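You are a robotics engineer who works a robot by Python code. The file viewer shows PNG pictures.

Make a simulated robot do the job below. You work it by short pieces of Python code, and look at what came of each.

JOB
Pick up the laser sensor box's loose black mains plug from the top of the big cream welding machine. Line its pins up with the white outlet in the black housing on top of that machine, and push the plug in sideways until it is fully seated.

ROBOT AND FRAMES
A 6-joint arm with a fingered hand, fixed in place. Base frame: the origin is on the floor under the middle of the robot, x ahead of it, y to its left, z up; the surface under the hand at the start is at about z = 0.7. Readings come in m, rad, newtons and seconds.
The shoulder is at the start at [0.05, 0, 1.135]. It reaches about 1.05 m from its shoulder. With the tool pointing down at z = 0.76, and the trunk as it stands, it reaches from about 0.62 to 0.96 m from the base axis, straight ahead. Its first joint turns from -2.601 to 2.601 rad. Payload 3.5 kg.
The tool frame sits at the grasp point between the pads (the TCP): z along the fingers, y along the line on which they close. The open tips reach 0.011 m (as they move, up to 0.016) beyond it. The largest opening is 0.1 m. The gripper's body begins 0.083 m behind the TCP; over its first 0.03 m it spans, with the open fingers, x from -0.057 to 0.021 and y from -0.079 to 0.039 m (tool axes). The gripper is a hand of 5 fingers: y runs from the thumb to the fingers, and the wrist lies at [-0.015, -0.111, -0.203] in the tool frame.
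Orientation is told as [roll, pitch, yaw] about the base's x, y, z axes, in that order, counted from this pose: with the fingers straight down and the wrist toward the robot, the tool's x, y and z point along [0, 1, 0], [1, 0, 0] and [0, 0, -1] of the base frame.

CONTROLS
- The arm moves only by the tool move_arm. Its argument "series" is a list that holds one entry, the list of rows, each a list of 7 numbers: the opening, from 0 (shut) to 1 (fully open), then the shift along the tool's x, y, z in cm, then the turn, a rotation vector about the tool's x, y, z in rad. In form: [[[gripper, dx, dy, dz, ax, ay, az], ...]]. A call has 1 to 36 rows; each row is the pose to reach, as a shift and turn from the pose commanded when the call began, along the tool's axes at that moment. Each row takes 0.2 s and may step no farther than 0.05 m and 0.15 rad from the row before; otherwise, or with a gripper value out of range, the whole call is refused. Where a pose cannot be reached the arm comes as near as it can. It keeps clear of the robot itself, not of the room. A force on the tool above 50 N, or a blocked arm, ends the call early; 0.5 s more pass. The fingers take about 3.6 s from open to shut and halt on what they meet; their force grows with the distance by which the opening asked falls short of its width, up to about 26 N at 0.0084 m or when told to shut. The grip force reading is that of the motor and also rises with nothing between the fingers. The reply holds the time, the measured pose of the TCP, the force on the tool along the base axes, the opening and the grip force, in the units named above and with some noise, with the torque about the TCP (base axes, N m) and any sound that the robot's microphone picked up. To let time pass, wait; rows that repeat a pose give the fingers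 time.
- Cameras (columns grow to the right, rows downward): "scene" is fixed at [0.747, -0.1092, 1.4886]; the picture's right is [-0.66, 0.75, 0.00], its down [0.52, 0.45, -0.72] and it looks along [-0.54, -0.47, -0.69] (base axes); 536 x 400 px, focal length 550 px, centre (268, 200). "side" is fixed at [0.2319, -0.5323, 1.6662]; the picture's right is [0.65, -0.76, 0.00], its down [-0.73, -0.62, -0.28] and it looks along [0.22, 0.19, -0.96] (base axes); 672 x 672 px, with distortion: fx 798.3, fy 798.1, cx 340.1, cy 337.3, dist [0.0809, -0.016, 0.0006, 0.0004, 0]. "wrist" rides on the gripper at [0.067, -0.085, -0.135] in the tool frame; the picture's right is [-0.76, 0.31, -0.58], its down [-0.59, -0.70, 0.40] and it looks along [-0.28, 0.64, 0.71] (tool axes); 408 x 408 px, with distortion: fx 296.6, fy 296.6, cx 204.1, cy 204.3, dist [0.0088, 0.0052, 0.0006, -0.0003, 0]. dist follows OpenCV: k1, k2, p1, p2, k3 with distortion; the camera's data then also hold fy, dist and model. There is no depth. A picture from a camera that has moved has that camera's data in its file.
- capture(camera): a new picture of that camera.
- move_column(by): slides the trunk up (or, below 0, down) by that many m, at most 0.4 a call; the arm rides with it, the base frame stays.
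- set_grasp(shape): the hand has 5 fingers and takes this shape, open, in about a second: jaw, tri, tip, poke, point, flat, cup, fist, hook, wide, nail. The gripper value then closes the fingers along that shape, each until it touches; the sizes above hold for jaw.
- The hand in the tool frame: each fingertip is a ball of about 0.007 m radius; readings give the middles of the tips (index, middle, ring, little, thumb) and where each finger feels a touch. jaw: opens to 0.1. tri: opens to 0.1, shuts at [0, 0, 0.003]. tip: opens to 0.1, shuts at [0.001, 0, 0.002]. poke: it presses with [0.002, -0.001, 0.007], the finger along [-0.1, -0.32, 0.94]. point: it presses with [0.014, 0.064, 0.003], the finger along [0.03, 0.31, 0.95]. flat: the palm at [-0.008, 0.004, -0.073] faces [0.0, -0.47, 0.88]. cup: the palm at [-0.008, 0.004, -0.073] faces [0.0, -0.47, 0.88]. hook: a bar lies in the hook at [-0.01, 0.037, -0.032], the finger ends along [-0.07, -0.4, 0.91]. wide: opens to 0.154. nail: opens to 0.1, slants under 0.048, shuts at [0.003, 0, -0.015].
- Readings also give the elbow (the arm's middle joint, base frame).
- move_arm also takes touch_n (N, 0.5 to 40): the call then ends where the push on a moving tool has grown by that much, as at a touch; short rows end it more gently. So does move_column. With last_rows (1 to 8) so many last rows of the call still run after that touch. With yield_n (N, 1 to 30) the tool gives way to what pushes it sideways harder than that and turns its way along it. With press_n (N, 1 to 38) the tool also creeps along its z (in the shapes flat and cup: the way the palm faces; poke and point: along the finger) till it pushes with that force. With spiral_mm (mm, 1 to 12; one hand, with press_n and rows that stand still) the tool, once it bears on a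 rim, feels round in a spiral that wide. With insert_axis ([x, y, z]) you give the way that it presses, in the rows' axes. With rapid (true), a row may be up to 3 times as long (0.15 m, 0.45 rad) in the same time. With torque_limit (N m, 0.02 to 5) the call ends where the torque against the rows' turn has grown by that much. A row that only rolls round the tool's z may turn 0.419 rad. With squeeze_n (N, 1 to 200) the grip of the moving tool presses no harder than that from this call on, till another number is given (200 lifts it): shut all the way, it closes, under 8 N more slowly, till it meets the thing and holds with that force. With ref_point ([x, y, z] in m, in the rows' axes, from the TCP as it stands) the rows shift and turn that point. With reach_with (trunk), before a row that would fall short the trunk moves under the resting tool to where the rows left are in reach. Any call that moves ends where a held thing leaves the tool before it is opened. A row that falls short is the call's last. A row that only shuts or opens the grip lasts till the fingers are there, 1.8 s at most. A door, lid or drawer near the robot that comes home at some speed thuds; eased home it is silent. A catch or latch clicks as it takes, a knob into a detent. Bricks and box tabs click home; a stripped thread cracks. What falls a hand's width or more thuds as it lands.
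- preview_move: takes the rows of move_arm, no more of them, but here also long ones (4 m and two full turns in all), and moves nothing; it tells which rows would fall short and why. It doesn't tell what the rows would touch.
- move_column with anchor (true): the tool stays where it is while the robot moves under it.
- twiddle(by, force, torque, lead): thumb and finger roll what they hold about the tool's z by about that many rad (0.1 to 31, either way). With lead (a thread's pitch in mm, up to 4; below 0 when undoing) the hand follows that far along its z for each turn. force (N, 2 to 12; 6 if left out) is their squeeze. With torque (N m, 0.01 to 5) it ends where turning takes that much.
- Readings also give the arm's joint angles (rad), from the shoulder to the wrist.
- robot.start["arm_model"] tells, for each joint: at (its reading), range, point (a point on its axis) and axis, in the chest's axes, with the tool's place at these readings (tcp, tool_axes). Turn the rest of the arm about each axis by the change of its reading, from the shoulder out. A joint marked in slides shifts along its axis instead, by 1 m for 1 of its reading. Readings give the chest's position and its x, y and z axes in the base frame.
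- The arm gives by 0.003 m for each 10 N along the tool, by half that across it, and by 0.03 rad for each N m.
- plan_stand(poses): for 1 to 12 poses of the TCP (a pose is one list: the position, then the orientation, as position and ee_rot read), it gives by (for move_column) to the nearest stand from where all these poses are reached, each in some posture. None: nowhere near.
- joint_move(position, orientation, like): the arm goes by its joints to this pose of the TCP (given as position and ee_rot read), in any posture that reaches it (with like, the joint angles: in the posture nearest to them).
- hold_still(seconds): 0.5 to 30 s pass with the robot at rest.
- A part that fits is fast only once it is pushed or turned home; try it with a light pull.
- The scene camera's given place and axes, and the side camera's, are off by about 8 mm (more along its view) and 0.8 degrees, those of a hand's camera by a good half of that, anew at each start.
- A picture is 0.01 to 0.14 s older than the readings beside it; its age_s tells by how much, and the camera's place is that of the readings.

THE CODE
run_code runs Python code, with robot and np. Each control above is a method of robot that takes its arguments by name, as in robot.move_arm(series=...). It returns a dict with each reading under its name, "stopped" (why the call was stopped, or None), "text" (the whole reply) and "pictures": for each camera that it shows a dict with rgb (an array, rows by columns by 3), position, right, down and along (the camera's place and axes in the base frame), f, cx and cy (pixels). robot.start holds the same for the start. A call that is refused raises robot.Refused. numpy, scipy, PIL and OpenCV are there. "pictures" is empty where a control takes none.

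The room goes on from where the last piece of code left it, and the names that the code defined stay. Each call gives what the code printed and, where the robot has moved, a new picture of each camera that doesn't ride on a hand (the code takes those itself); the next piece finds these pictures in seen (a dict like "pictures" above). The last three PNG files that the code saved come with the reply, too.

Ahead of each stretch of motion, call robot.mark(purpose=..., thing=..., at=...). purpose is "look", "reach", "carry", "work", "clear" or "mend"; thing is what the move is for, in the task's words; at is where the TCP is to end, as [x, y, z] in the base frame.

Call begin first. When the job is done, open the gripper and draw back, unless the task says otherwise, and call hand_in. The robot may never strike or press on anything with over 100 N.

Request:
begin()

```text
The code runs in /workdir/runs/start0.
clock: 0.0
position: [0.3257, -0.6687, 1.0812]
ee_rot: [0.001, 0.001, 0.001]
contact_force: [-0.5, 0.5, 0.1]
torque: [0.0, 0.0, -0.04]
gripper_width: 0.0999
finger_force: 0.0
shape: jaw
fingertips: [[0.0065, 0.0552, -0.0003], [-0.0117, 0.0567, 0.0044], [-0.028, 0.057, -0.0001], [-0.0422, 0.0528, -0.0214], [-0.0002, -0.0579, 0.0028]]
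joint angles: [1.333, 1.78, 0.0, 0.237, 0.625, -1.599, -1.257]
elbow: [0.1906, -0.5867, 1.264]
trunk travel left (down, up): [-0.63, 0.08]
chest position: [0.0017, -0.001, 1.1349]
chest axes: [[1.0, -0.0002, 0.0001], [0.0002, 1.0, 0.001], [-0.0001, -0.001, 1.0]]
at 0 s; pictures: scene, side
```

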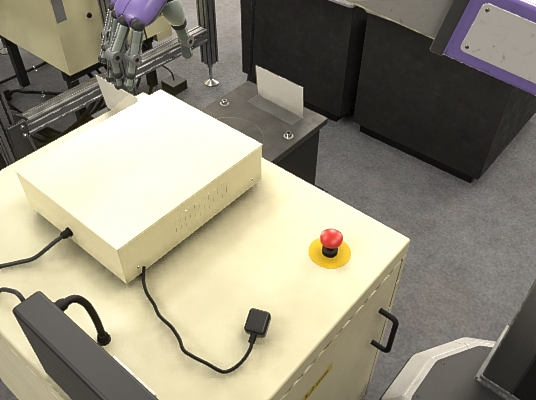

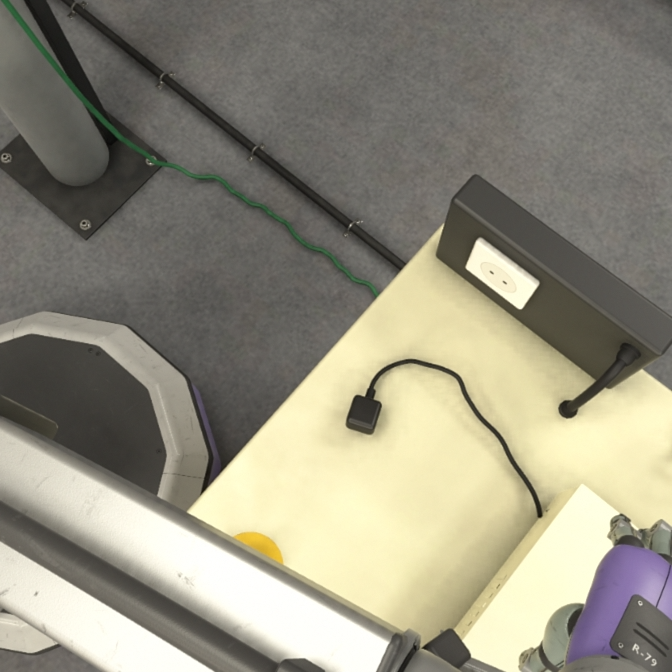

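```python
import cv2, json
from PIL import Image
s=robot.start
for k,v in s.items():
    if k!='pictures': print(k, v)
for k,p in s['pictures'].items():
    print(k,{a:b for a,b in p.items() if a!='rgb'})
def save(n,a): Image.fromarray(a).save(n)
def crop(p,x0,y0,x1,y1,sc,n):
    a=p['rgb'] if isinstance(p,dict) else p
    c=cv2.resize(np.ascontiguousarray(a[y0:y1,x0:x1]),None,fx=sc,fy=sc,interpolation=cv2.INTER_CUBIC); save(n,c); return c
P0=s['pictures']
crop(P0['scene'],225,290,295,360,12,'a.png')
crop(P0['side'],330,375,400,445,12,'b.png')
w=robot.capture(camera='wrist')
print({a:b for a,b in w['pictures']['wrist'].items() if a!='rgb'})
crop(w['pictures']['wrist'],0,0,408,408,2,'c.png')
```

```text
stopped None
text clock: 0.0
position: [0.3257, -0.6687, 1.0812]
ee_rot: [0.001, 0.001, 0.001]
contact_force: [-0.5, 0.5, 0.1]
torque: [0.0, 0.0, -0.04]
gripper_width: 0.0999
finger_force: 0.0
shape: jaw
fingertips: [[0.0065, 0.0552, -0.0003], [-0.0117, 0.0567, 0.0044], [-0.028, 0.057, -0.0001], [-0.0422, 0.0528, -0.0214], [-0.0002, -0.0579, 0.0028]]
joint angles: [1.333, 1.78, 0.0, 0.237, 0.625, -1.599, -1.257]
elbow: [0.1906, -0.5867, 1.264]
trunk travel left (down, up): [-0.63, 0.08]
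chest position: [0.0017, -0.001, 1.1349]
chest axes: [[1.0, -0.0002, 0.0001], [0.0002, 1.0, 0.001], [-0.0001, -0.001, 1.0]]
clock 0.0
position [0.3257, -0.6687, 1.0812]
ee_rot [0.001, 0.001, 0.001]
contact_force [-0.5, 0.5, 0.1]
torque [0.0, 0.0, -0.04]
gripper_width 0.0999
finger_force 0.0
shape jaw
fingertips [[0.0065, 0.0552, -0.0003], [-0.0117, 0.0567, 0.0044], [-0.028, 0.057, -0.0001], [-0.0422, 0.0528, -0.0214], [-0.0002, -0.0579, 0.0028]]
joint angles [1.333, 1.78, 0.0, 0.237, 0.625, -1.599, -1.257]
elbow [0.1906, -0.5867, 1.264]
trunk travel left (down, up) [-0.63, 0.08]
chest position [0.0017, -0.001, 1.1349]
chest axes [[1.0, -0.0002, 0.0001], [0.0002, 1.0, 0.001], [-0.0001, -0.001, 1.0]]
arm_model {'at': [1.33291, 1.78024, 0.0, 0.23771, 0.62483, -1.59802, -1.25611], 'range': [[-2.56563, 2.56563], [0.66323, 2.40855], [0.0, 0.0], [0.0, 0.33161], [-2.86234, 2.86234], [-2.00713, 2.00713], [-3.00197, 3.00197]], 'point': [[0.0501, 0.001, -0.1297], [0.0502, 0.0011, 0.0003], [0.1331, -0.341, 0.0755], [0.1925, -0.586, 0.1293], [0.1925, -0.586, 0.1293], [0.2156, -0.681, 0.1502], [0.2547, -0.6811, 0.0982]], 'axis': [[-0.0001, -0.001, -1.0], [-0.9718, -0.2356, 0.0004], [0.0, 0.0, 0.0], [0.2305, -0.9504, 0.2088], [0.2305, -0.9504, 0.2088], [-0.7597, -0.3099, -0.5718], [0.6016, -0.0009, -0.7988]], 'slides': [False, False, False, True, False, False, False], 'tcp': [0.3267, -0.6662, -0.0528], 'tool_axes': [[0.0002, 1.0, -0.001], [1.0, -0.0002, -0.0003], [-0.0003, -0.001, -1.0]]}
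scene {'position': array([ 0.747 , -0.1092,  1.4886]), 'right': array([-0.6576,  0.7534,  0.    ]), 'down': array([ 0.5211,  0.4548, -0.7222]), 'along': array([-0.5441, -0.4749, -0.6917]), 'f': 549.5, 'cx': 268.0, 'cy': 200.0, 'age_s': 0.047}
wrist {'position': array([ 0.2407, -0.6019,  1.216 ]), 'right': array([ 0.3057, -0.7569,  0.5776]), 'down': array([-0.7033, -0.5885, -0.3989]), 'along': array([ 0.6419, -0.2842, -0.7122]), 'f': 296.6, 'cx': 204.1, 'cy': 204.3, 'fy': 296.6, 'dist': array([ 0.0088,  0.0052,  0.0006, -0.0003,  0.    ]), 'model': 'radial', 'age_s': 0.039}
side {'position': array([ 0.2319, -0.5323,  1.6662]), 'right': array([ 0.6511, -0.7589,  0.    ]), 'down': array([-0.7275, -0.6241, -0.285 ]), 'along': array([ 0.2163,  0.1856, -0.9585]), 'f': 798.3, 'cx': 340.1, 'cy': 337.3, 'fy': 798.1, 'dist': array([ 0.0809, -0.016 ,  0.0006,  0.0004,  0.    ]), 'model': 'radial', 'age_s': 0.073}
{'position': array([ 0.2407, -0.6019,  1.216 ]), 'right': array([ 0.3057, -0.7569,  0.5776]), 'down': array([-0.7033, -0.5885, -0.3989]), 'along': array([ 0.6419, -0.2842, -0.7122]), 'f': 296.6, 'cx': 204.1, 'cy': 204.3, 'fy': 296.6, 'dist': array([ 0.0088,  0.0052,  0.0006, -0.0003,  0.    ]), 'model': 'radial', 'age_s': 0.039}
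at 0 s; pictures: a.png, b.png, c.png
```

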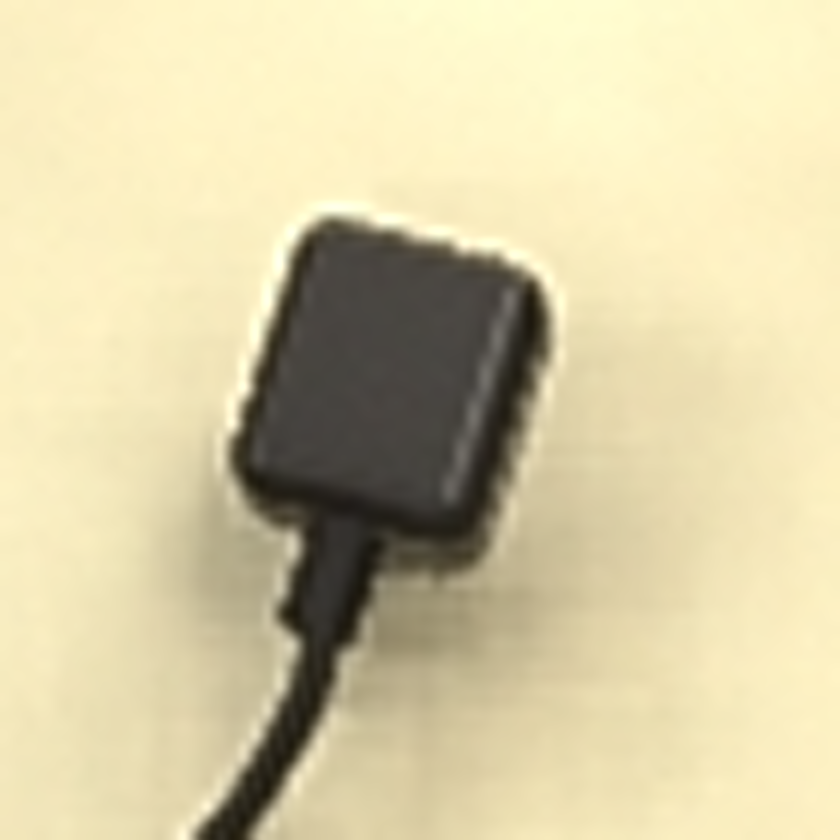

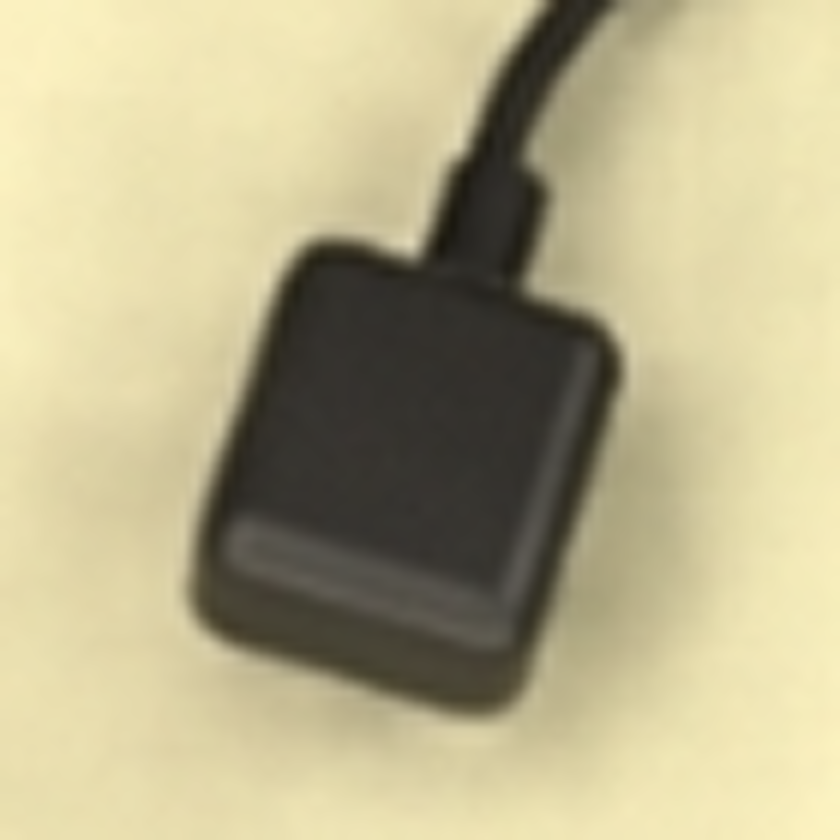

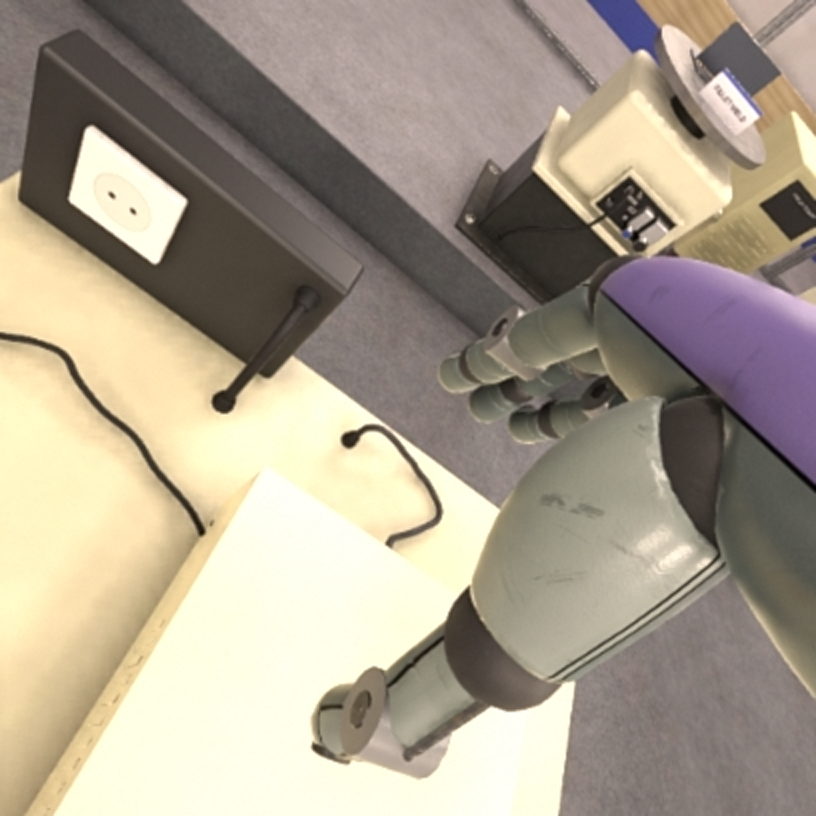

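```python
def ray(p,u,v):
    K=np.array([[p['f'],0,p['cx']],[0,p.get('fy',p['f']),p['cy']],[0,0,1.]])
    d=np.array(p.get('dist',np.zeros(5)),float)
    x,y=cv2.undistortPoints(np.array([[[u,v]]],float),K,d)[0,0]
    r=x*np.array(p['right'])+y*np.array(p['down'])+np.array(p['along'])
    return np.array(p['position']),r/np.linalg.norm(r)
def proj(p,X):
    X=np.atleast_2d(X).astype(float)-np.array(p['position'])
    C=X@np.array([p['right'],p['down'],p['along']]).T
    K=np.array([[p['f'],0,p['cx']],[0,p.get('fy',p['f']),p['cy']],[0,0,1.]])
    d=np.array(p.get('dist',np.zeros(5)),float)
    return cv2.projectPoints(C,np.zeros(3),np.zeros(3),K,d)[0][:,0]
def tri(*obs):
    A=np.zeros((3,3));b=np.zeros(3);R=[ray(*o) for o in obs]
    for o,r in R:
        M=np.eye(3)-np.outer(r,r);A+=M;b+=M@o
    X=np.linalg.solve(A,b)
    return X,[np.linalg.norm(np.cross(X-o,r)) for o,r in R]
def onz(p,u,v,z):
    o,r=ray(p,u,v);return o+r*(z-o[2])/r[2]
np.set_printoptions(precision=4,suppress=True)
sc,sd,wr=P0['scene'],P0['side'],P0['wrist']
print('plug top',tri((sc,225+385/12,290+365/12),(sd,330+415/12,375+425/12)))
print('strain end',tri((sc,225+318/12,290+630/12),(sd,330+498/12,375+175/12)))
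print('cord at box',tri((sc,142,268),(sd,541,516),(wr,101.5,267)))
print('grommet',tri((sc,103,339),(sd,568,409),(wr,112,201)))
print('box corner',tri((sc,118,250),(sd,583,484),(wr,133,234.5)))
print('hole1',tri((sd,492,272),(wr,55.5,97)))
print('hole2',tri((sd,505,282.5),(wr,66.5,105.5)))
print('housing',tri((sd,476,175),(wr,39,15)))
print('housing bottom',tri((sd,436,256),(wr,9,99)))
def avg(cam,n=12):
    ps=[robot.capture(camera=cam)['pictures'][cam] for i in range(n)]
    p=dict(ps[-1]); p['f32']=np.mean([q['rgb'].astype(np.float32) for q in ps],0); p['rgb']=np.clip(p['f32']+.5,0,255).astype(np.uint8)
    for k in ['position','right','down','along']: p[k]=np.mean([q[k] for q in ps],0)
    return p
SC0=avg('scene');SD0=avg('side');WR0=avg('wrist')
def gam(p,g=0.5): return (255*(p['f32']/255)**g).astype(np.uint8)
crop(gam(SC0),225,290,295,360,12,'a.png')
crop(gam(SD0),330,375,400,445,12,'b.png')
crop(SD0,450,220,560,330,8,'c.png')
```

```text
plug top (array([ 0.3896, -0.4387,  0.7647]), [np.float64(0.003656515473641261), np.float64(0.0036565154736412776)])
strain end (array([ 0.4167, -0.4267,  0.7474]), [np.float64(0.003282061795005191), np.float64(0.0032820617950051686)])
cord at box (array([ 0.4294, -0.669 ,  0.741 ]), [np.float64(0.006343888970823808), np.float64(0.008014942106875736), np.float64(0.004624835349849192)])
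grommet (array([ 0.5559, -0.6219,  0.717 ]), [np.float64(0.004220218158858721), np.float64(0.0075113750286094644), np.float64(0.004878269427889481)])
box corner (array([ 0.4656, -0.6704,  0.8189]), [np.float64(0.003430953048819823), np.float64(0.006964825806954466), np.float64(0.005167609424732399)])
hole1 (array([ 0.6065, -0.4483,  0.7922]), [np.float64(0.0029727234702837404), np.float64(0.0029727234702839295)])
hole2 (array([ 0.606 , -0.4682,  0.7924]), [np.float64(0.0035470022851665528), np.float64(0.0035470022851664673)])
housing (array([ 0.6557, -0.3706,  0.863 ]), [np.float64(0.0023102461727906986), np.float64(0.0023102461727906426)])
housing bottom (array([ 0.6199, -0.3688,  0.692 ]), [np.float64(0.002950936669700103), np.float64(0.002950936669699844)])
at 0 s; pictures: a.png, b.png, c.png
```

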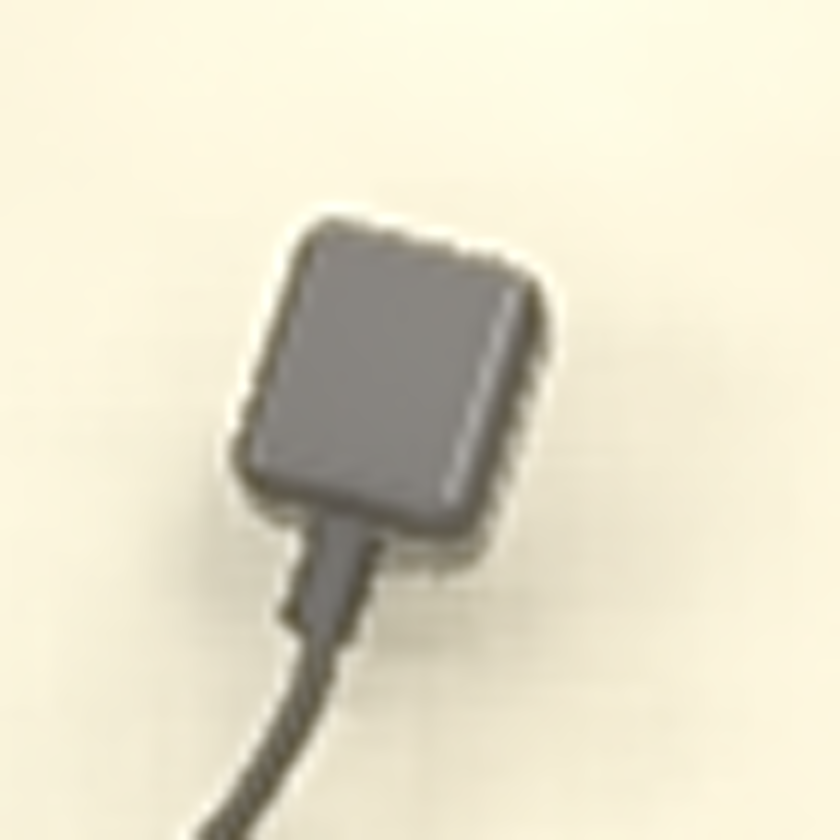

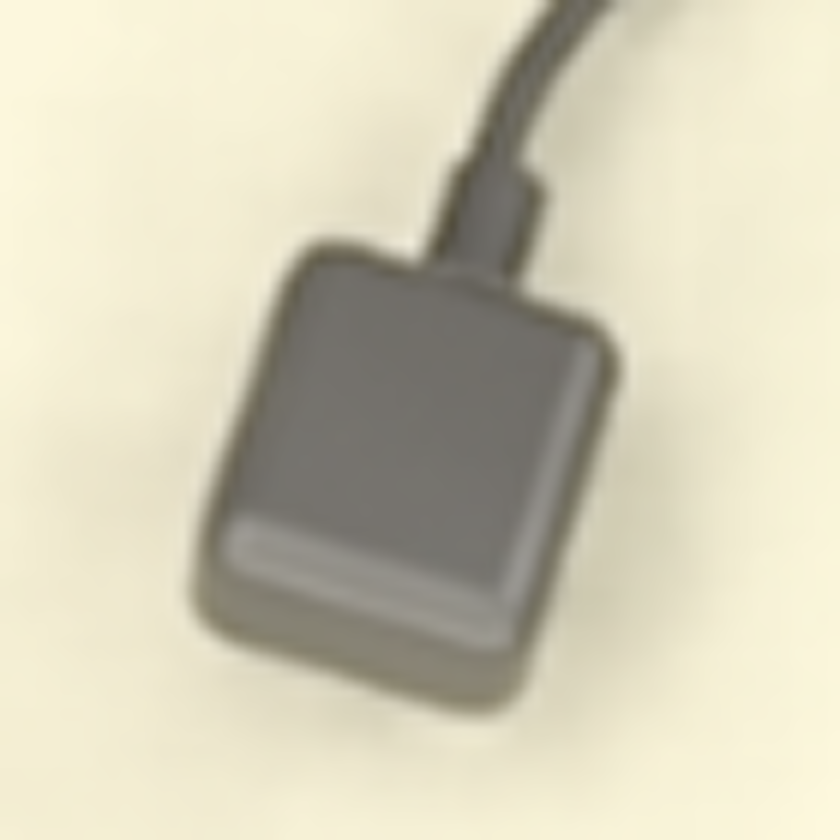

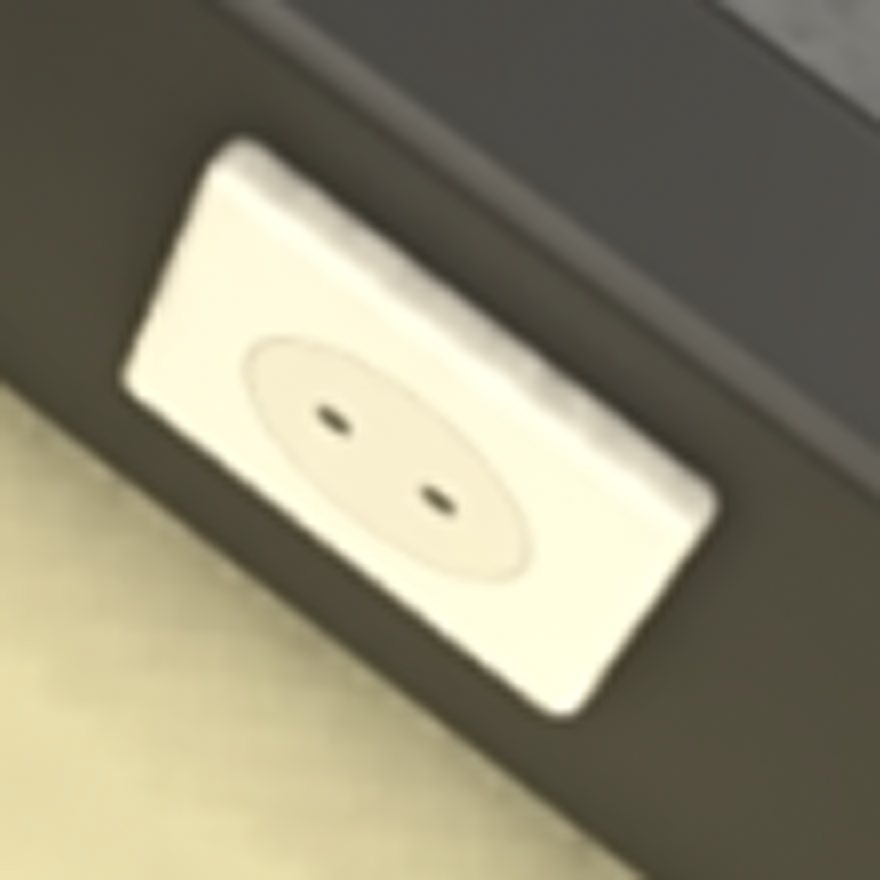

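```python
from scipy.spatial.transform import Rotation as Rot, Slerp
from scipy.optimize import least_squares
R0=np.array([[0,1,0],[1,0,0],[0,0,-1.]]).T
def e2R(e): return Rot.from_euler('xyz',e).as_matrix()@R0
def R2e(R): return Rot.from_matrix(R@R0.T).as_euler('xyz')
def rv(v): return Rot.from_rotvec(v).as_matrix()
D=np.deg2rad
def toolR(yaw,lean):
    # yaw of tool y; lean: tool z tipped toward -x_tool
    return e2R([0,0,yaw])@rv([0,-lean,0])
Rg=toolR(D(-65),D(8)); Ri=toolR(D(90),D(75))
print(Rg,Ri)
pg=np.array([0.39,-0.439,0.75]); ph=pg-0.08*Rg[:,2]; pi_=np.array([0.59,-0.458,0.79])
cmdp=np.array(s['position']);cmdR=e2R([0,0,0])
def row(g,p,R,p0=None,R0_=None):
    p0=cmdp if p0 is None else p0; R0_=cmdR if R0_ is None else R0_
    return [float(g)]+list(map(float,100*R0_.T@(p-p0)))+list(map(float,Rot.from_matrix(R0_.T@R).as_rotvec()))
print(robot.preview_move(series=[[row(1,ph,Rg),row(1,pg,Rg)]])['text'])
poses=[list(ph)+list(R2e(Rg)),list(pg)+list(R2e(Rg)),list(pi_)+list(R2e(Ri)),list(pi_-[0.08,0,0])+list(R2e(Ri))]
print(robot.plan_stand(poses=[[float(x) for x in p] for p in poses])['text'])
am=s['arm_model']
def fk(q,chest=np.array([0.0017,-0.001,1.1349]),pts=False):
    T=np.eye(4);out=[]
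    for i in range(7):
        a=np.array(am['axis'][i]);pt=np.array(am['point'][i]);d=q[i]-am['at'][i]
        M=np.eye(4)
        if np.linalg.norm(a)>0:
            a=a/np.linalg.norm(a)
            if am['slides'][i]: M[:3,3]=a*d
            else: M[:3,:3]=rv(a*d);M[:3,3]=pt-M[:3,:3]@pt
        T=T@M;out.append(T[:3,:3]@pt+T[:3,3]+chest)
    p=T[:3,:3]@np.array(am['tcp'])+T[:3,3]+chest;R=T[:3,:3]@np.array(am['tool_axes']).T
    return (p,R,out) if pts else (p,R)
def ik(p,R,q0,dz=0):
    ch=np.array([0.0017,-0.001,1.1349+dz])
    def f(q):
        a,b=fk(q,ch);return np.r_[(a-p)*5,Rot.from_matrix(b@R.T).as_rotvec(),1e-4*(q-q0)]
    return least_squares(f,q0).x
for dz in (0,0.08):
    q=np.array(am['at'])
    for u in np.linspace(0,1,5):
        q=ik(cmdp+(ph-cmdp)*u,toolR(D(-65)*u,D(8)*u),q,dz);print(dz,'in',q)
    q=ik(pg,Rg,q,dz);print('g',q)
    for u in np.linspace(0,1,9):
        q=ik(ph+(pi_-[0.06,0,0]-ph)*u,toolR(D(-65+155*u),D(8+67*u)),q,dz);print('c',q)
```

```text
[[ 0.8975  0.4226 -0.1261]
 [ 0.4185 -0.9063 -0.0588]
 [-0.1392  0.     -0.9903]] [[-0.2588  0.      0.9659]
 [ 0.      1.     -0.    ]
 [-0.9659  0.     -0.2588]]
would fall short: row 1, 2 (row 1: joint 3 at its end (1 is at the shoulder); short by 0.078 m and 0.244 rad; another posture of the arm reaches the last pose; with reach_with the robot looks for a place from which the rows are in reach)
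fingertips at the last pose, as now bent (base frame): [[0.42, -0.485, 0.75], [0.405, -0.494, 0.748], [0.39, -0.501, 0.754], [0.377, -0.502, 0.777], [0.366, -0.385, 0.748]]
by: -0.4
0 in [ 1.3373  1.7786  0.      0.2385  0.6262 -1.6    -1.2601]
0 in [ 1.2677  1.7094  0.      0.1408  0.5248 -1.3264 -1.0243]
0 in [ 1.1561  1.6135  0.      0.0587  0.3386 -1.0516 -0.6959]
0 in [ 0.9985  1.488  -0.      0.0037  0.0088 -0.8358 -0.1861]
0 in [ 0.808   1.347  -0.     -0.0149 -0.4276 -0.8005  0.494 ]
g [ 0.8313  1.1856 -0.      0.0056 -0.4934 -0.646   0.5722]
c [ 0.808   1.347  -0.     -0.0149 -0.4276 -0.8005  0.494 ]
c [ 0.8017  1.3296 -0.     -0.0102 -0.3529 -0.6945  0.097 ]
c [ 0.8081  1.3002 -0.     -0.0105 -0.2041 -0.557  -0.3647]
c [ 0.8391  1.2612 -0.     -0.0112  0.1649 -0.4309 -1.0367]
c [ 0.8993  1.2192 -0.     -0.004   0.7893 -0.4515 -1.9546]
c [ 0.979   1.184  -0.      0.0199  1.1806 -0.6781 -2.6269]
c [ 1.0537  1.1635 -0.      0.0658  1.3014 -0.9978 -3.0066]
c [ 1.0991  1.1571 -0.      0.1329  1.3179 -1.3356 -3.25  ]
c [ 1.1049  1.1584 -0.      0.2152  1.3009 -1.6636 -3.4265]
0.08 in [ 1.3373  1.6676  0.      0.2263  0.6272 -1.51   -1.3251]
0.08 in [ 1.2677  1.5802  0.      0.1348  0.5452 -1.2151 -1.0932]
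0.08 in [ 1.156   1.4653  0.      0.0611  0.3731 -0.9125 -0.7578]
0.08 in [ 0.9984  1.3268  0.      0.0167  0.0103 -0.6745 -0.1882]
0.08 in [ 0.8079  1.1868 -0.      0.0091 -0.5088 -0.6575  0.6026]
g [ 0.8312  1.0428 -0.      0.0409 -0.6064 -0.524   0.7075]
c [ 0.8079  1.1868 -0.      0.0091 -0.5088 -0.6575  0.6026]
c [ 0.8016  1.172  -0.      0.015  -0.438  -0.549   0.2013]
c [ 0.8079  1.1444 -0.      0.0168 -0.2753 -0.4055 -0.2846]
c [ 0.8389  1.1079 -0.      0.019   0.2498 -0.2807 -1.1268]
c [ 0.8992  1.0711 -0.      0.0291  1.0658 -0.3616 -2.255 ]
c [ 0.9788  1.0451 -0.      0.0551  1.3529 -0.6361 -2.8441]
c [ 1.0536  1.0369 -0.      0.1021  1.3837 -0.969  -3.1547]
c [ 1.099   1.0439 -0.      0.1692  1.3459 -1.3087 -3.3633]
c [ 1.1048  1.0579 -0.      0.2509  1.2933 -1.6364 -3.5236]
at 0 s; pictures: scene, side
```

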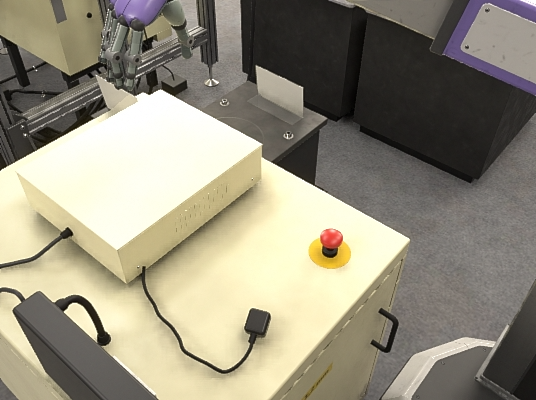

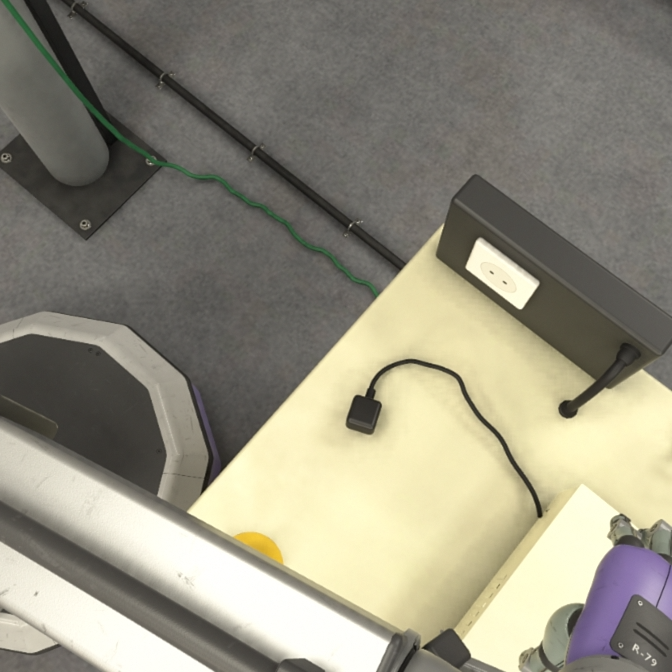

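```python
def flip(q): 
    q=q.copy();q[4]=(q[4]+2*np.pi)%(2*np.pi)-np.pi;q[5]*=-1;q[6]=(q[6]+2*np.pi)%(2*np.pi)-np.pi;return q
print('B')
q=np.array(am['at'])
RgB=toolR(D(115),D(-8));phB=pg-0.08*RgB[:,2]
for u in np.linspace(0,1,5):
    q=ik(cmdp+(phB-cmdp)*u,toolR(D(115)*u,D(-8)*u),q);print('in',q)
q=ik(pg,RgB,q);print('g',q,flip(q))
for u in np.linspace(0,1,9):
    q=ik(phB+(pi_-[0.06,0,0]-phB)*u,toolR(D(115+155*u),D(-8-67*u)),q);print('c',q,flip(q)[4:])
q=ik(pi_,toolR(D(270),D(-75)),q);print('i',q,flip(q)[4:])
print('C')
q=np.array(am['at'])
RgC=toolR(D(-65),D(40));phC=pg-0.08*RgC[:,2]
for u in np.linspace(0,1,5):
    q=ik(cmdp+(phC-cmdp)*u,toolR(D(-65)*u,D(40)*u),q);print('in',q)
q=ik(pg,RgC,q);print('g',q,flip(q))
for u in np.linspace(0,1,9):
    q=ik(phC+(pi_-[0.06,0,0]-phC)*u,toolR(D(-65-25*u),D(40-115*u)),q);print('c',q,flip(q)[4:])
cord=[(371.5,389),(374,379),(383,369),(398,362),(412,361),(432,365),(450,371),(460,380),(466,396),(478,415),(498,436),(510,458),(524,478),(536,497),(541,516)]
X=np.array([onz(sd,u,v,0.725) for u,v in cord]);print(X,np.linalg.norm(np.diff(X,axis=0),axis=1).sum())
crop(SC0,0,0,536,400,3,'a.png');crop(SD0,170,160,672,672,3,'b.png');crop(WR0,0,0,300,408,4,'c.png')
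```

```text
B
in [ 1.3373  1.7786  0.      0.2385  0.6262 -1.6    -1.2601]
in [ 1.2784  1.6889  0.      0.2384  0.6457 -1.8193 -1.6461]
in [ 1.1754  1.5998  0.      0.2366  0.5327 -1.9967 -2.03  ]
in [ 1.0367  1.5094  0.      0.2257  0.3173 -2.0885 -2.4315]
in [ 0.8718  1.4128  0.      0.2036  0.0564 -2.0698 -2.8222]
g [ 0.8877  1.2998 -0.      0.2177  0.043  -1.9577 -2.8456] [ 0.8877  1.2998 -0.      0.2177 -3.0986  1.9577  0.296 ]
c [ 0.8718  1.4128 -0.      0.2036  0.0564 -2.0698 -2.8222] [-3.0852  2.0698  0.3194]
c [ 0.7573  1.3947 -0.      0.2098 -0.2292 -2.0566 -3.0443] [2.9124 2.0566 0.0973]
c [ 0.6529  1.3644 -0.      0.1941 -0.4973 -1.9458 -3.2348] [ 2.6443  1.9458 -0.0932]
c [ 0.5687  1.3193 -0.      0.1599 -0.7262 -1.7472 -3.3631] [ 2.4154  1.7472 -0.2215]
c [ 0.5184  1.256  -0.      0.1136 -0.9268 -1.4712 -3.4201] [ 2.2148  1.4712 -0.2785]
c [ 0.5202  1.1732 -0.      0.066  -1.1386 -1.1241 -3.3964] [ 2.0029  1.1241 -0.2548]
c [ 0.5926  1.0794 -0.      0.0321 -1.4558 -0.7214 -3.2348] [ 1.6858  0.7214 -0.0933]
c [ 0.7335  1.001  -0.      0.0276 -2.2553 -0.3597 -2.5831] [0.8863 0.3597 0.5585]
c [ 0.8942  0.9655 -0.      0.0605 -3.686  -0.449  -1.2793] [-0.5444  0.449   1.8623]
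i [ 0.7974  1.005  -0.      0.0937 -3.5068 -0.378  -1.4164] [-0.3652  0.378   1.7252]
C
in [ 1.3373  1.7786  0.      0.2385  0.6262 -1.6    -1.2601]
in [ 1.2242  1.7062  0.      0.1159  0.448  -1.2073 -1.0522]
in [ 1.025   1.5835  0.      0.031   0.0283 -0.8626 -0.5856]
in [ 0.768   1.421   0.      0.0124 -0.6404 -0.8455  0.1952]
in [ 0.5385  1.2735  0.      0.0628 -0.9682 -1.181   0.7045]
g [ 0.625   1.1497  0.      0.059  -1.0283 -1.0458  0.7714] [ 0.625   1.1497  0.      0.059   2.1133  1.0458 -2.3702]
c [ 0.5385  1.2735  0.      0.0628 -0.9682 -1.181   0.7045] [ 2.1734  1.181  -2.4371]
c [ 0.6024  1.3099  0.      0.0524 -0.7883 -1.0642  0.746 ] [ 2.3533  1.0642 -2.3956]
c [ 0.6707  1.3236  0.      0.0412 -0.6071 -0.9273  0.7806] [ 2.5345  0.9273 -2.361 ]
c [ 0.7391  1.3125  0.      0.0304 -0.4172 -0.7683  0.7989] [ 2.7244  0.7683 -2.3427]
c [ 0.8023  1.2759  0.      0.022  -0.1986 -0.5879  0.7795] [ 2.943   0.5879 -2.3621]
c [ 0.8547  1.2158  0.      0.0183  0.114  -0.3941  0.6572] [-3.0276  0.3941 -2.4844]
c [ 0.8904  1.1376  0.      0.0221  0.7915 -0.2272  0.1628] [-2.35    0.2272 -2.9788]
c [ 0.9045  1.0503  0.      0.0357  2.0024 -0.2496 -0.8676] [-1.1392  0.2496  2.274 ]
c [ 0.8942  0.9655  0.      0.0605  2.5972 -0.449  -1.2793] [-0.5444  0.449   1.8623]
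[[ 0.4196 -0.4212  0.725 ]
 [ 0.431  -0.4155  0.725 ]
 [ 0.4477 -0.4158  0.725 ]
 [ 0.4664 -0.424   0.725 ]
 [ 0.4785 -0.4361  0.725 ]
 [ 0.4904 -0.4577  0.725 ]
 [ 0.4987 -0.4789  0.725 ]
 [ 0.4978 -0.495   0.725 ]
 [ 0.4869 -0.5126  0.725 ]
 [ 0.478  -0.5376  0.725 ]
 [ 0.4734 -0.5708  0.725 ]
 [ 0.4619 -0.597   0.725 ]
 [ 0.454  -0.623   0.725 ]
 [ 0.4455 -0.6463  0.725 ]
 [ 0.4321 -0.6631  0.725 ]] 0.31339419705115257
at 0 s; pictures: a.png, b.png, c.png
```

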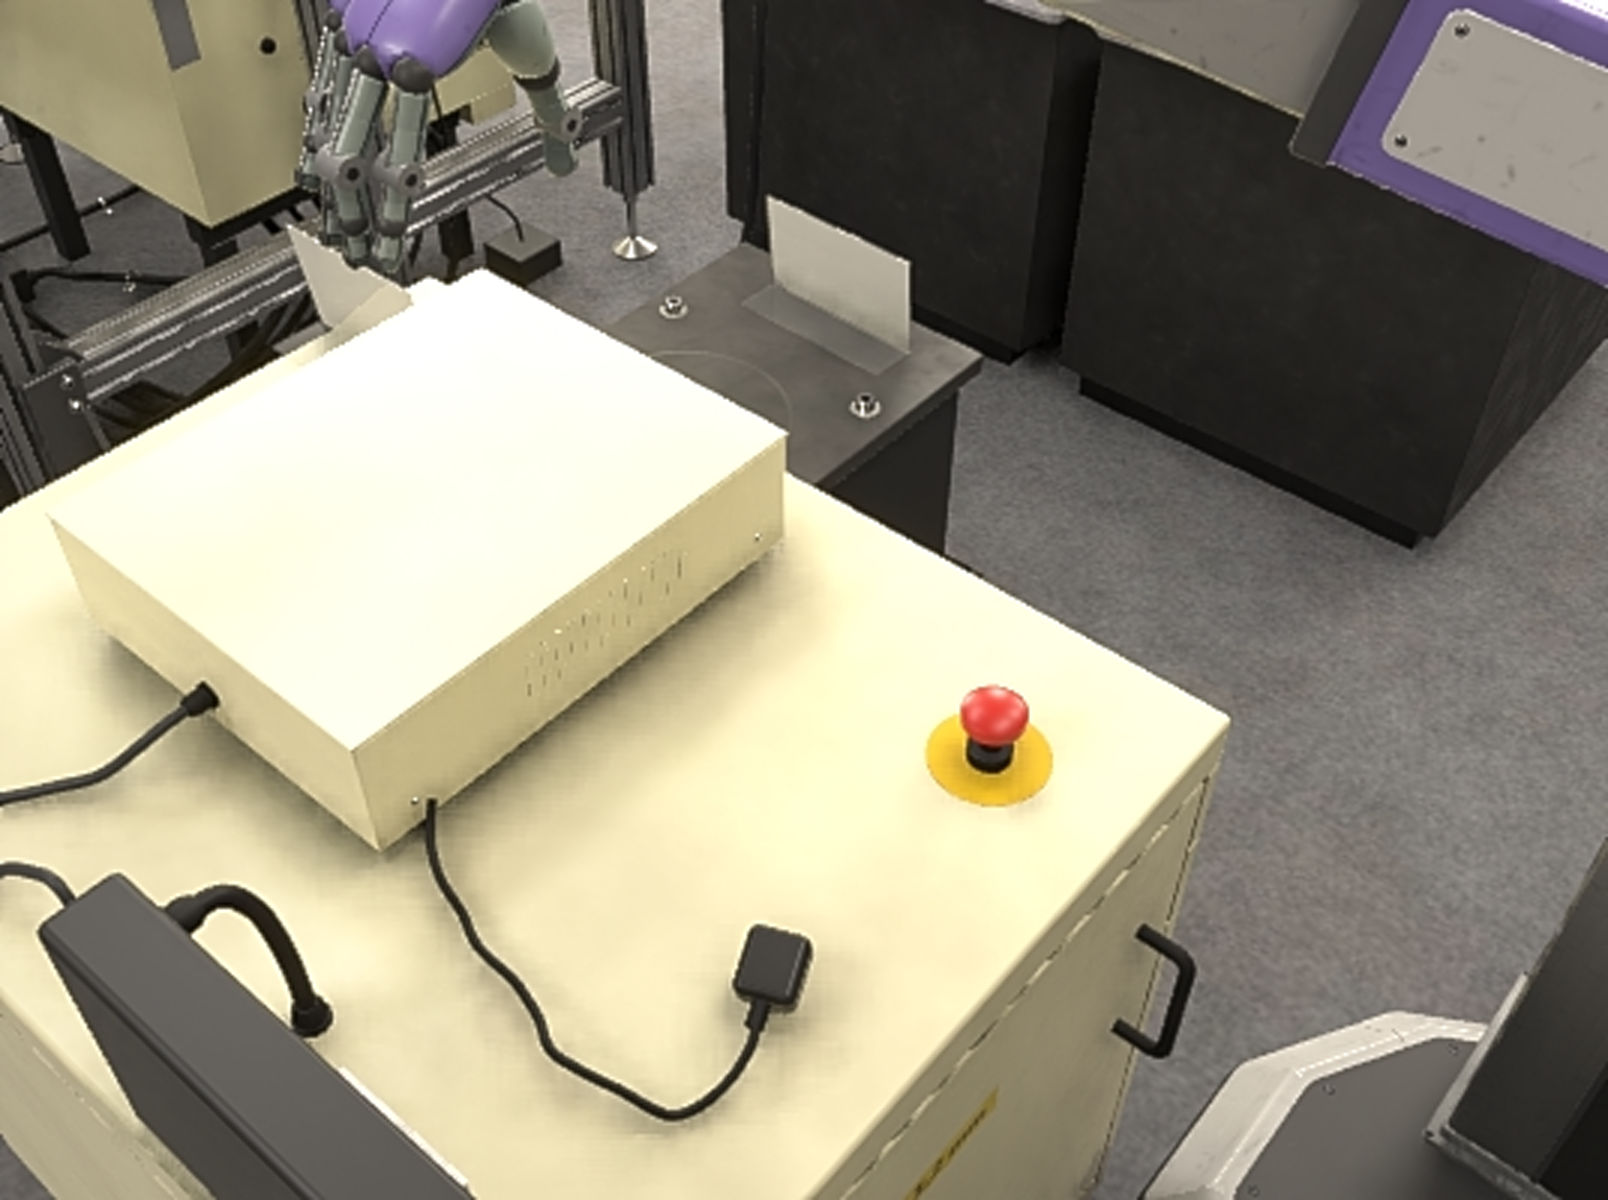

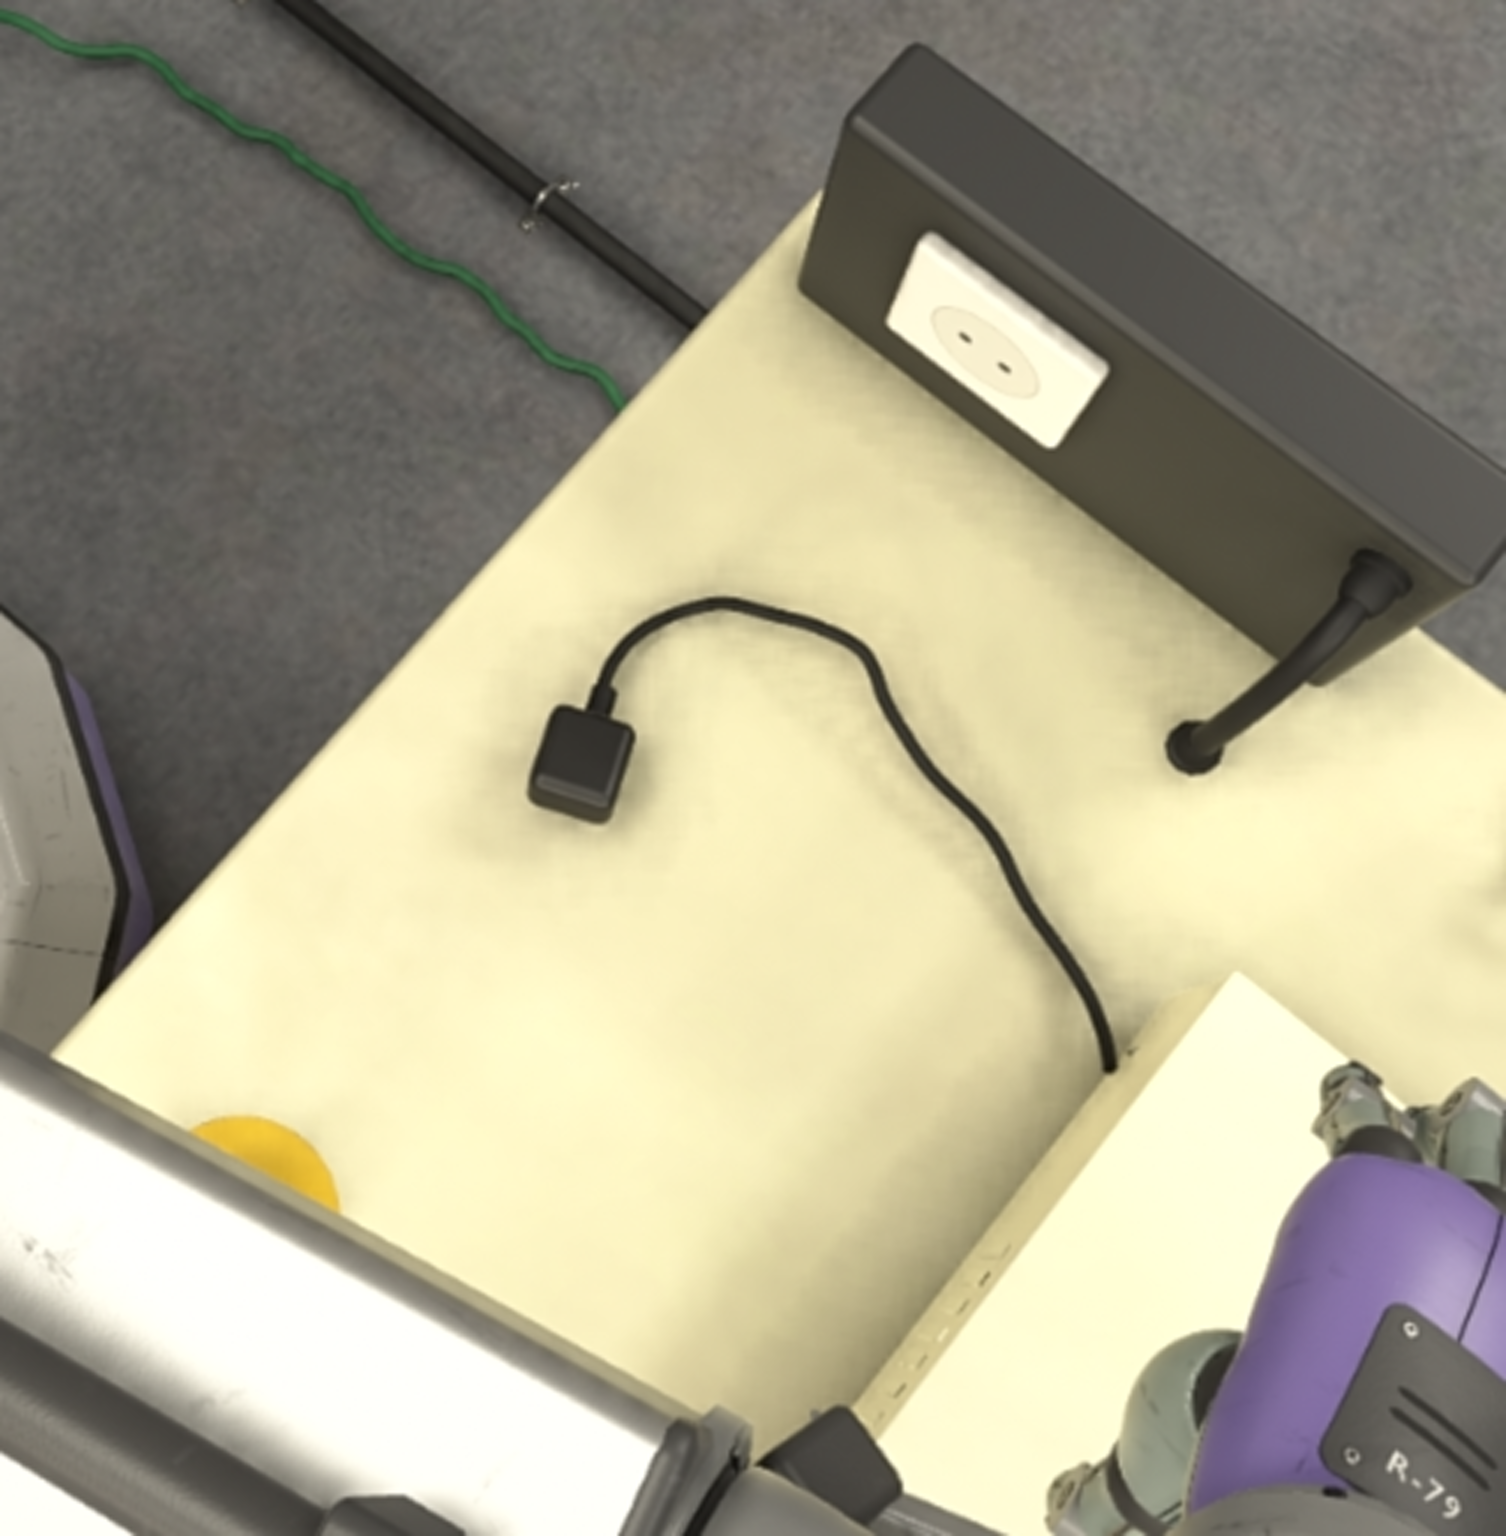

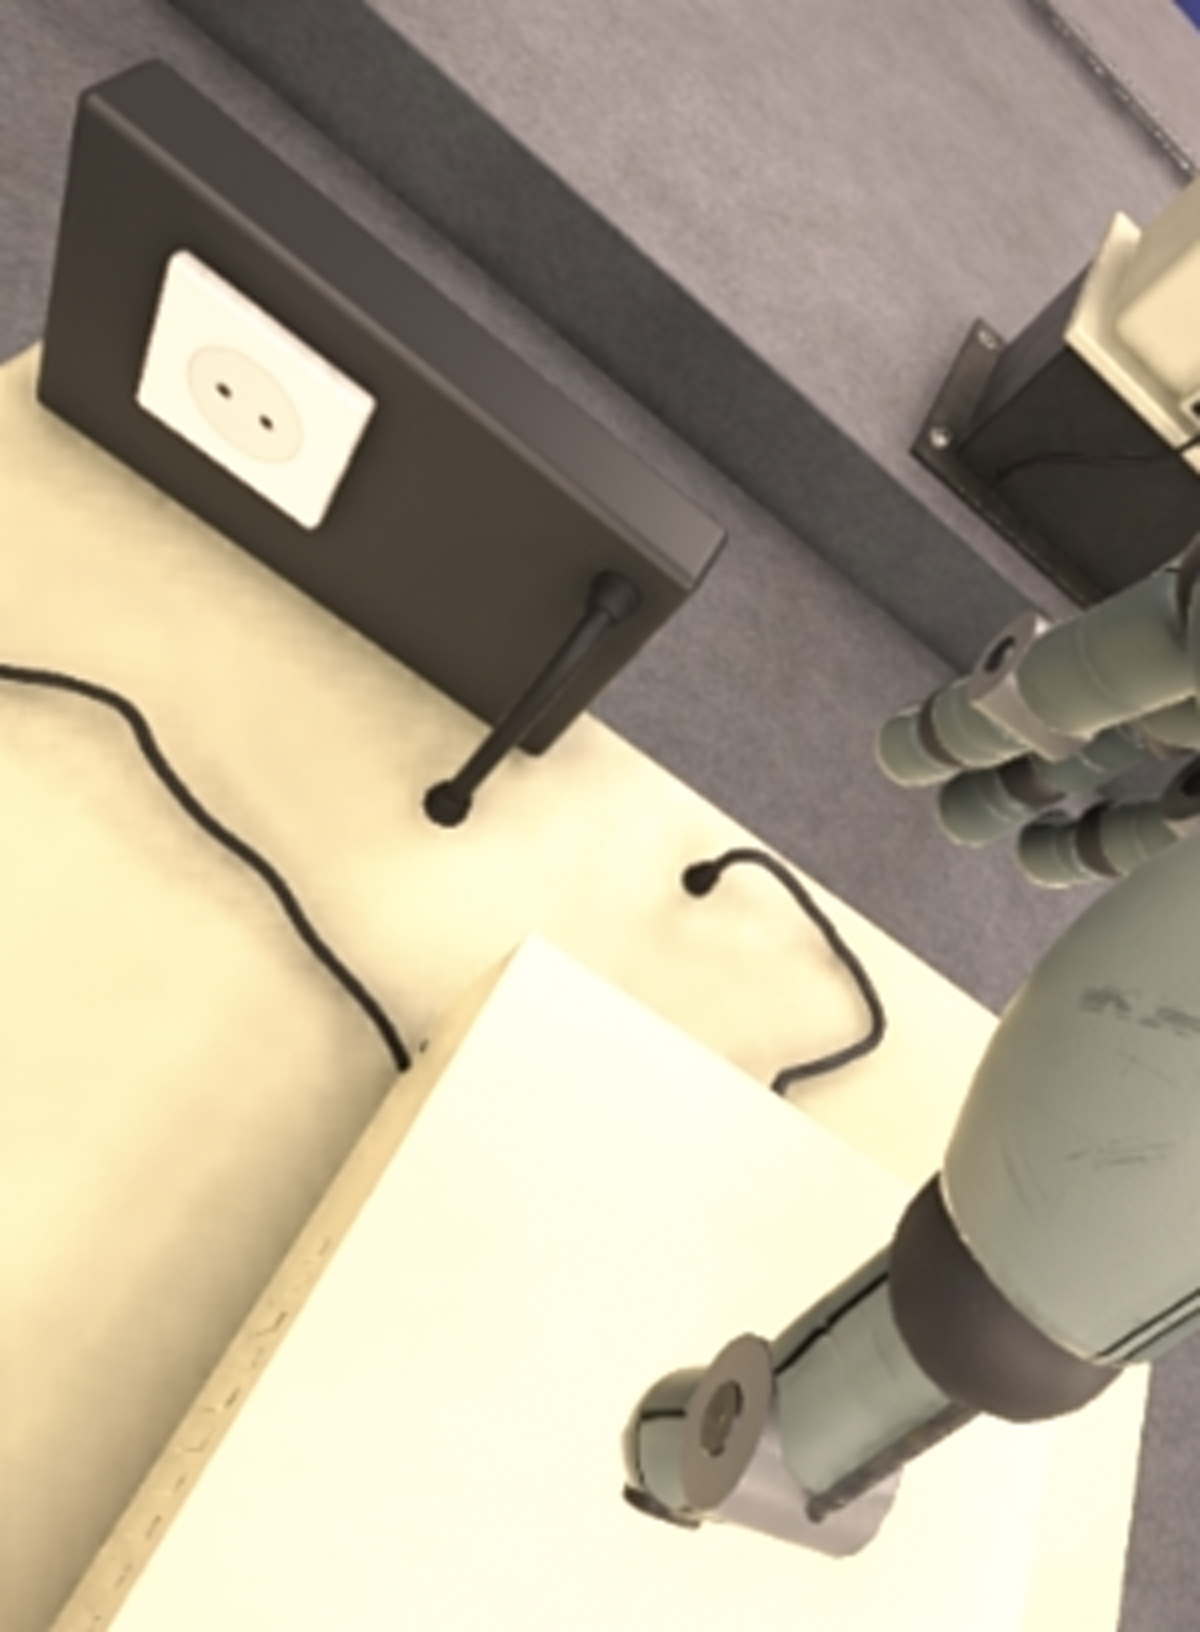

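```python
for p,a,b,z in [(sd,(170+852/3,160+122/3),(170+1470/3,160+580/3),0.863),(wr,(85/4,100/4),(690/4,585/4),0.863),(sd,(170+50/3,160+1055/3),(170+820/3,160+192/3),0.715)]:
    A=onz(p,*a,z);B=onz(p,*b,z);print(A,B,np.degrees(np.arctan2(*(B-A)[[1,0]])))
def smooth(u): return u*u*(3-2*u)
for dz in (0,0.08):
  for hv in (0.07,0.04):
    phB=pg-hv*RgB[:,2]
    rows=[row(0.7,cmdp+(phB-[0,0,dz]-cmdp)*u,toolR(D(115)*u,D(-8)*u)) for u in np.linspace(0,1,17)[1:]]+[row(0.7,pg-[0,0,dz],RgB)]
    print(dz,hv,robot.preview_move(series=[rows])['text'])
    q=np.array(am['at']);L=[]
    for u in np.linspace(0,1,9):
        q=ik(cmdp+(phB-cmdp)*u,toolR(D(115)*u,D(-8)*u),q,dz);L.append(q[5])
    print(np.array(L))
```

```text
[ 0.6141 -0.3697  0.863 ] [ 0.6147 -0.6381  0.863 ] -89.853121713008
[ 0.6155 -0.3749  0.863 ] [ 0.6197 -0.6468  0.863 ] -89.11066916593498
[ 0.1705 -0.3504  0.715 ] [ 0.6497 -0.3498  0.715 ] 0.06811443881053852
0 0.07 would fall short: row 1, 2, 3, 4, 5, 6, 7, 8, 9, 10, 11, 12, 13, 14, 15, 16, 17 (row 1: the arm would meet the robot's body; short by 0.015 m and 0.087 rad; another posture of the arm reaches the last pose; with reach_with the robot looks for a place from which the rows are in reach)
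fingertips at the last pose, as now bent (base frame): [[0.362, -0.39, 0.751], [0.376, -0.382, 0.745], [0.392, -0.374, 0.747], [0.41, -0.37, 0.765], [0.415, -0.49, 0.748]]
[-1.6    -1.7104 -1.8169 -1.9125 -1.9912 -2.0481 -2.0789 -2.0815 -2.0556]
0 0.04 would fall short: row 1, 2, 3, 4, 5, 6, 7, 8, 9, 10, 11, 12, 13, 14, 15, 16, 17 (row 1: the arm would meet the robot's body; short by 0.015 m and 0.087 rad; another posture of the arm reaches the last pose; with reach_with the robot looks for a place from which the rows are in reach)
fingertips at the last pose, as now bent (base frame): [[0.362, -0.39, 0.751], [0.376, -0.382, 0.745], [0.392, -0.374, 0.747], [0.41, -0.37, 0.765], [0.415, -0.49, 0.748]]
[-1.6    -1.7067 -1.8095 -1.9009 -1.9748 -2.0259 -2.0504 -2.0461 -2.0132]
0.08 0.07 would fall short: row 1, 2, 3, 4, 5, 6, 7, 8, 9, 10, 11, 12, 13, 14, 15, 16, 17 (row 1: the arm would meet the robot's body; short by 0.016 m and 0.087 rad; another posture of the arm reaches the last pose; with reach_with the robot looks for a place from which the rows are in reach)
fingertips at the last pose, as now bent (base frame): [[0.362, -0.39, 0.671], [0.376, -0.382, 0.665], [0.392, -0.374, 0.667], [0.41, -0.37, 0.685], [0.415, -0.49, 0.668]]
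[-1.51   -1.6216 -1.7272 -1.82   -1.8945 -1.9463 -1.9725 -1.9714 -1.9434]
0.08 0.04 would fall short: row 1, 2, 3, 4, 5, 6, 7, 8, 9, 10, 11, 12, 13, 14, 15, 16, 17 (row 1: the arm would meet the robot's body; short by 0.017 m and 0.087 rad; another posture of the arm reaches the last pose; with reach_with the robot looks for a place from which the rows are in reach)
fingertips at the last pose, as now bent (base frame): [[0.362, -0.39, 0.671], [0.376, -0.382, 0.665], [0.392, -0.374, 0.667], [0.41, -0.37, 0.685], [0.415, -0.49, 0.668]]
[-1.51   -1.6178 -1.7196 -1.8082 -1.8779 -1.9244 -1.9445 -1.9372 -1.9032]
at 0 s; pictures: scene, side
```

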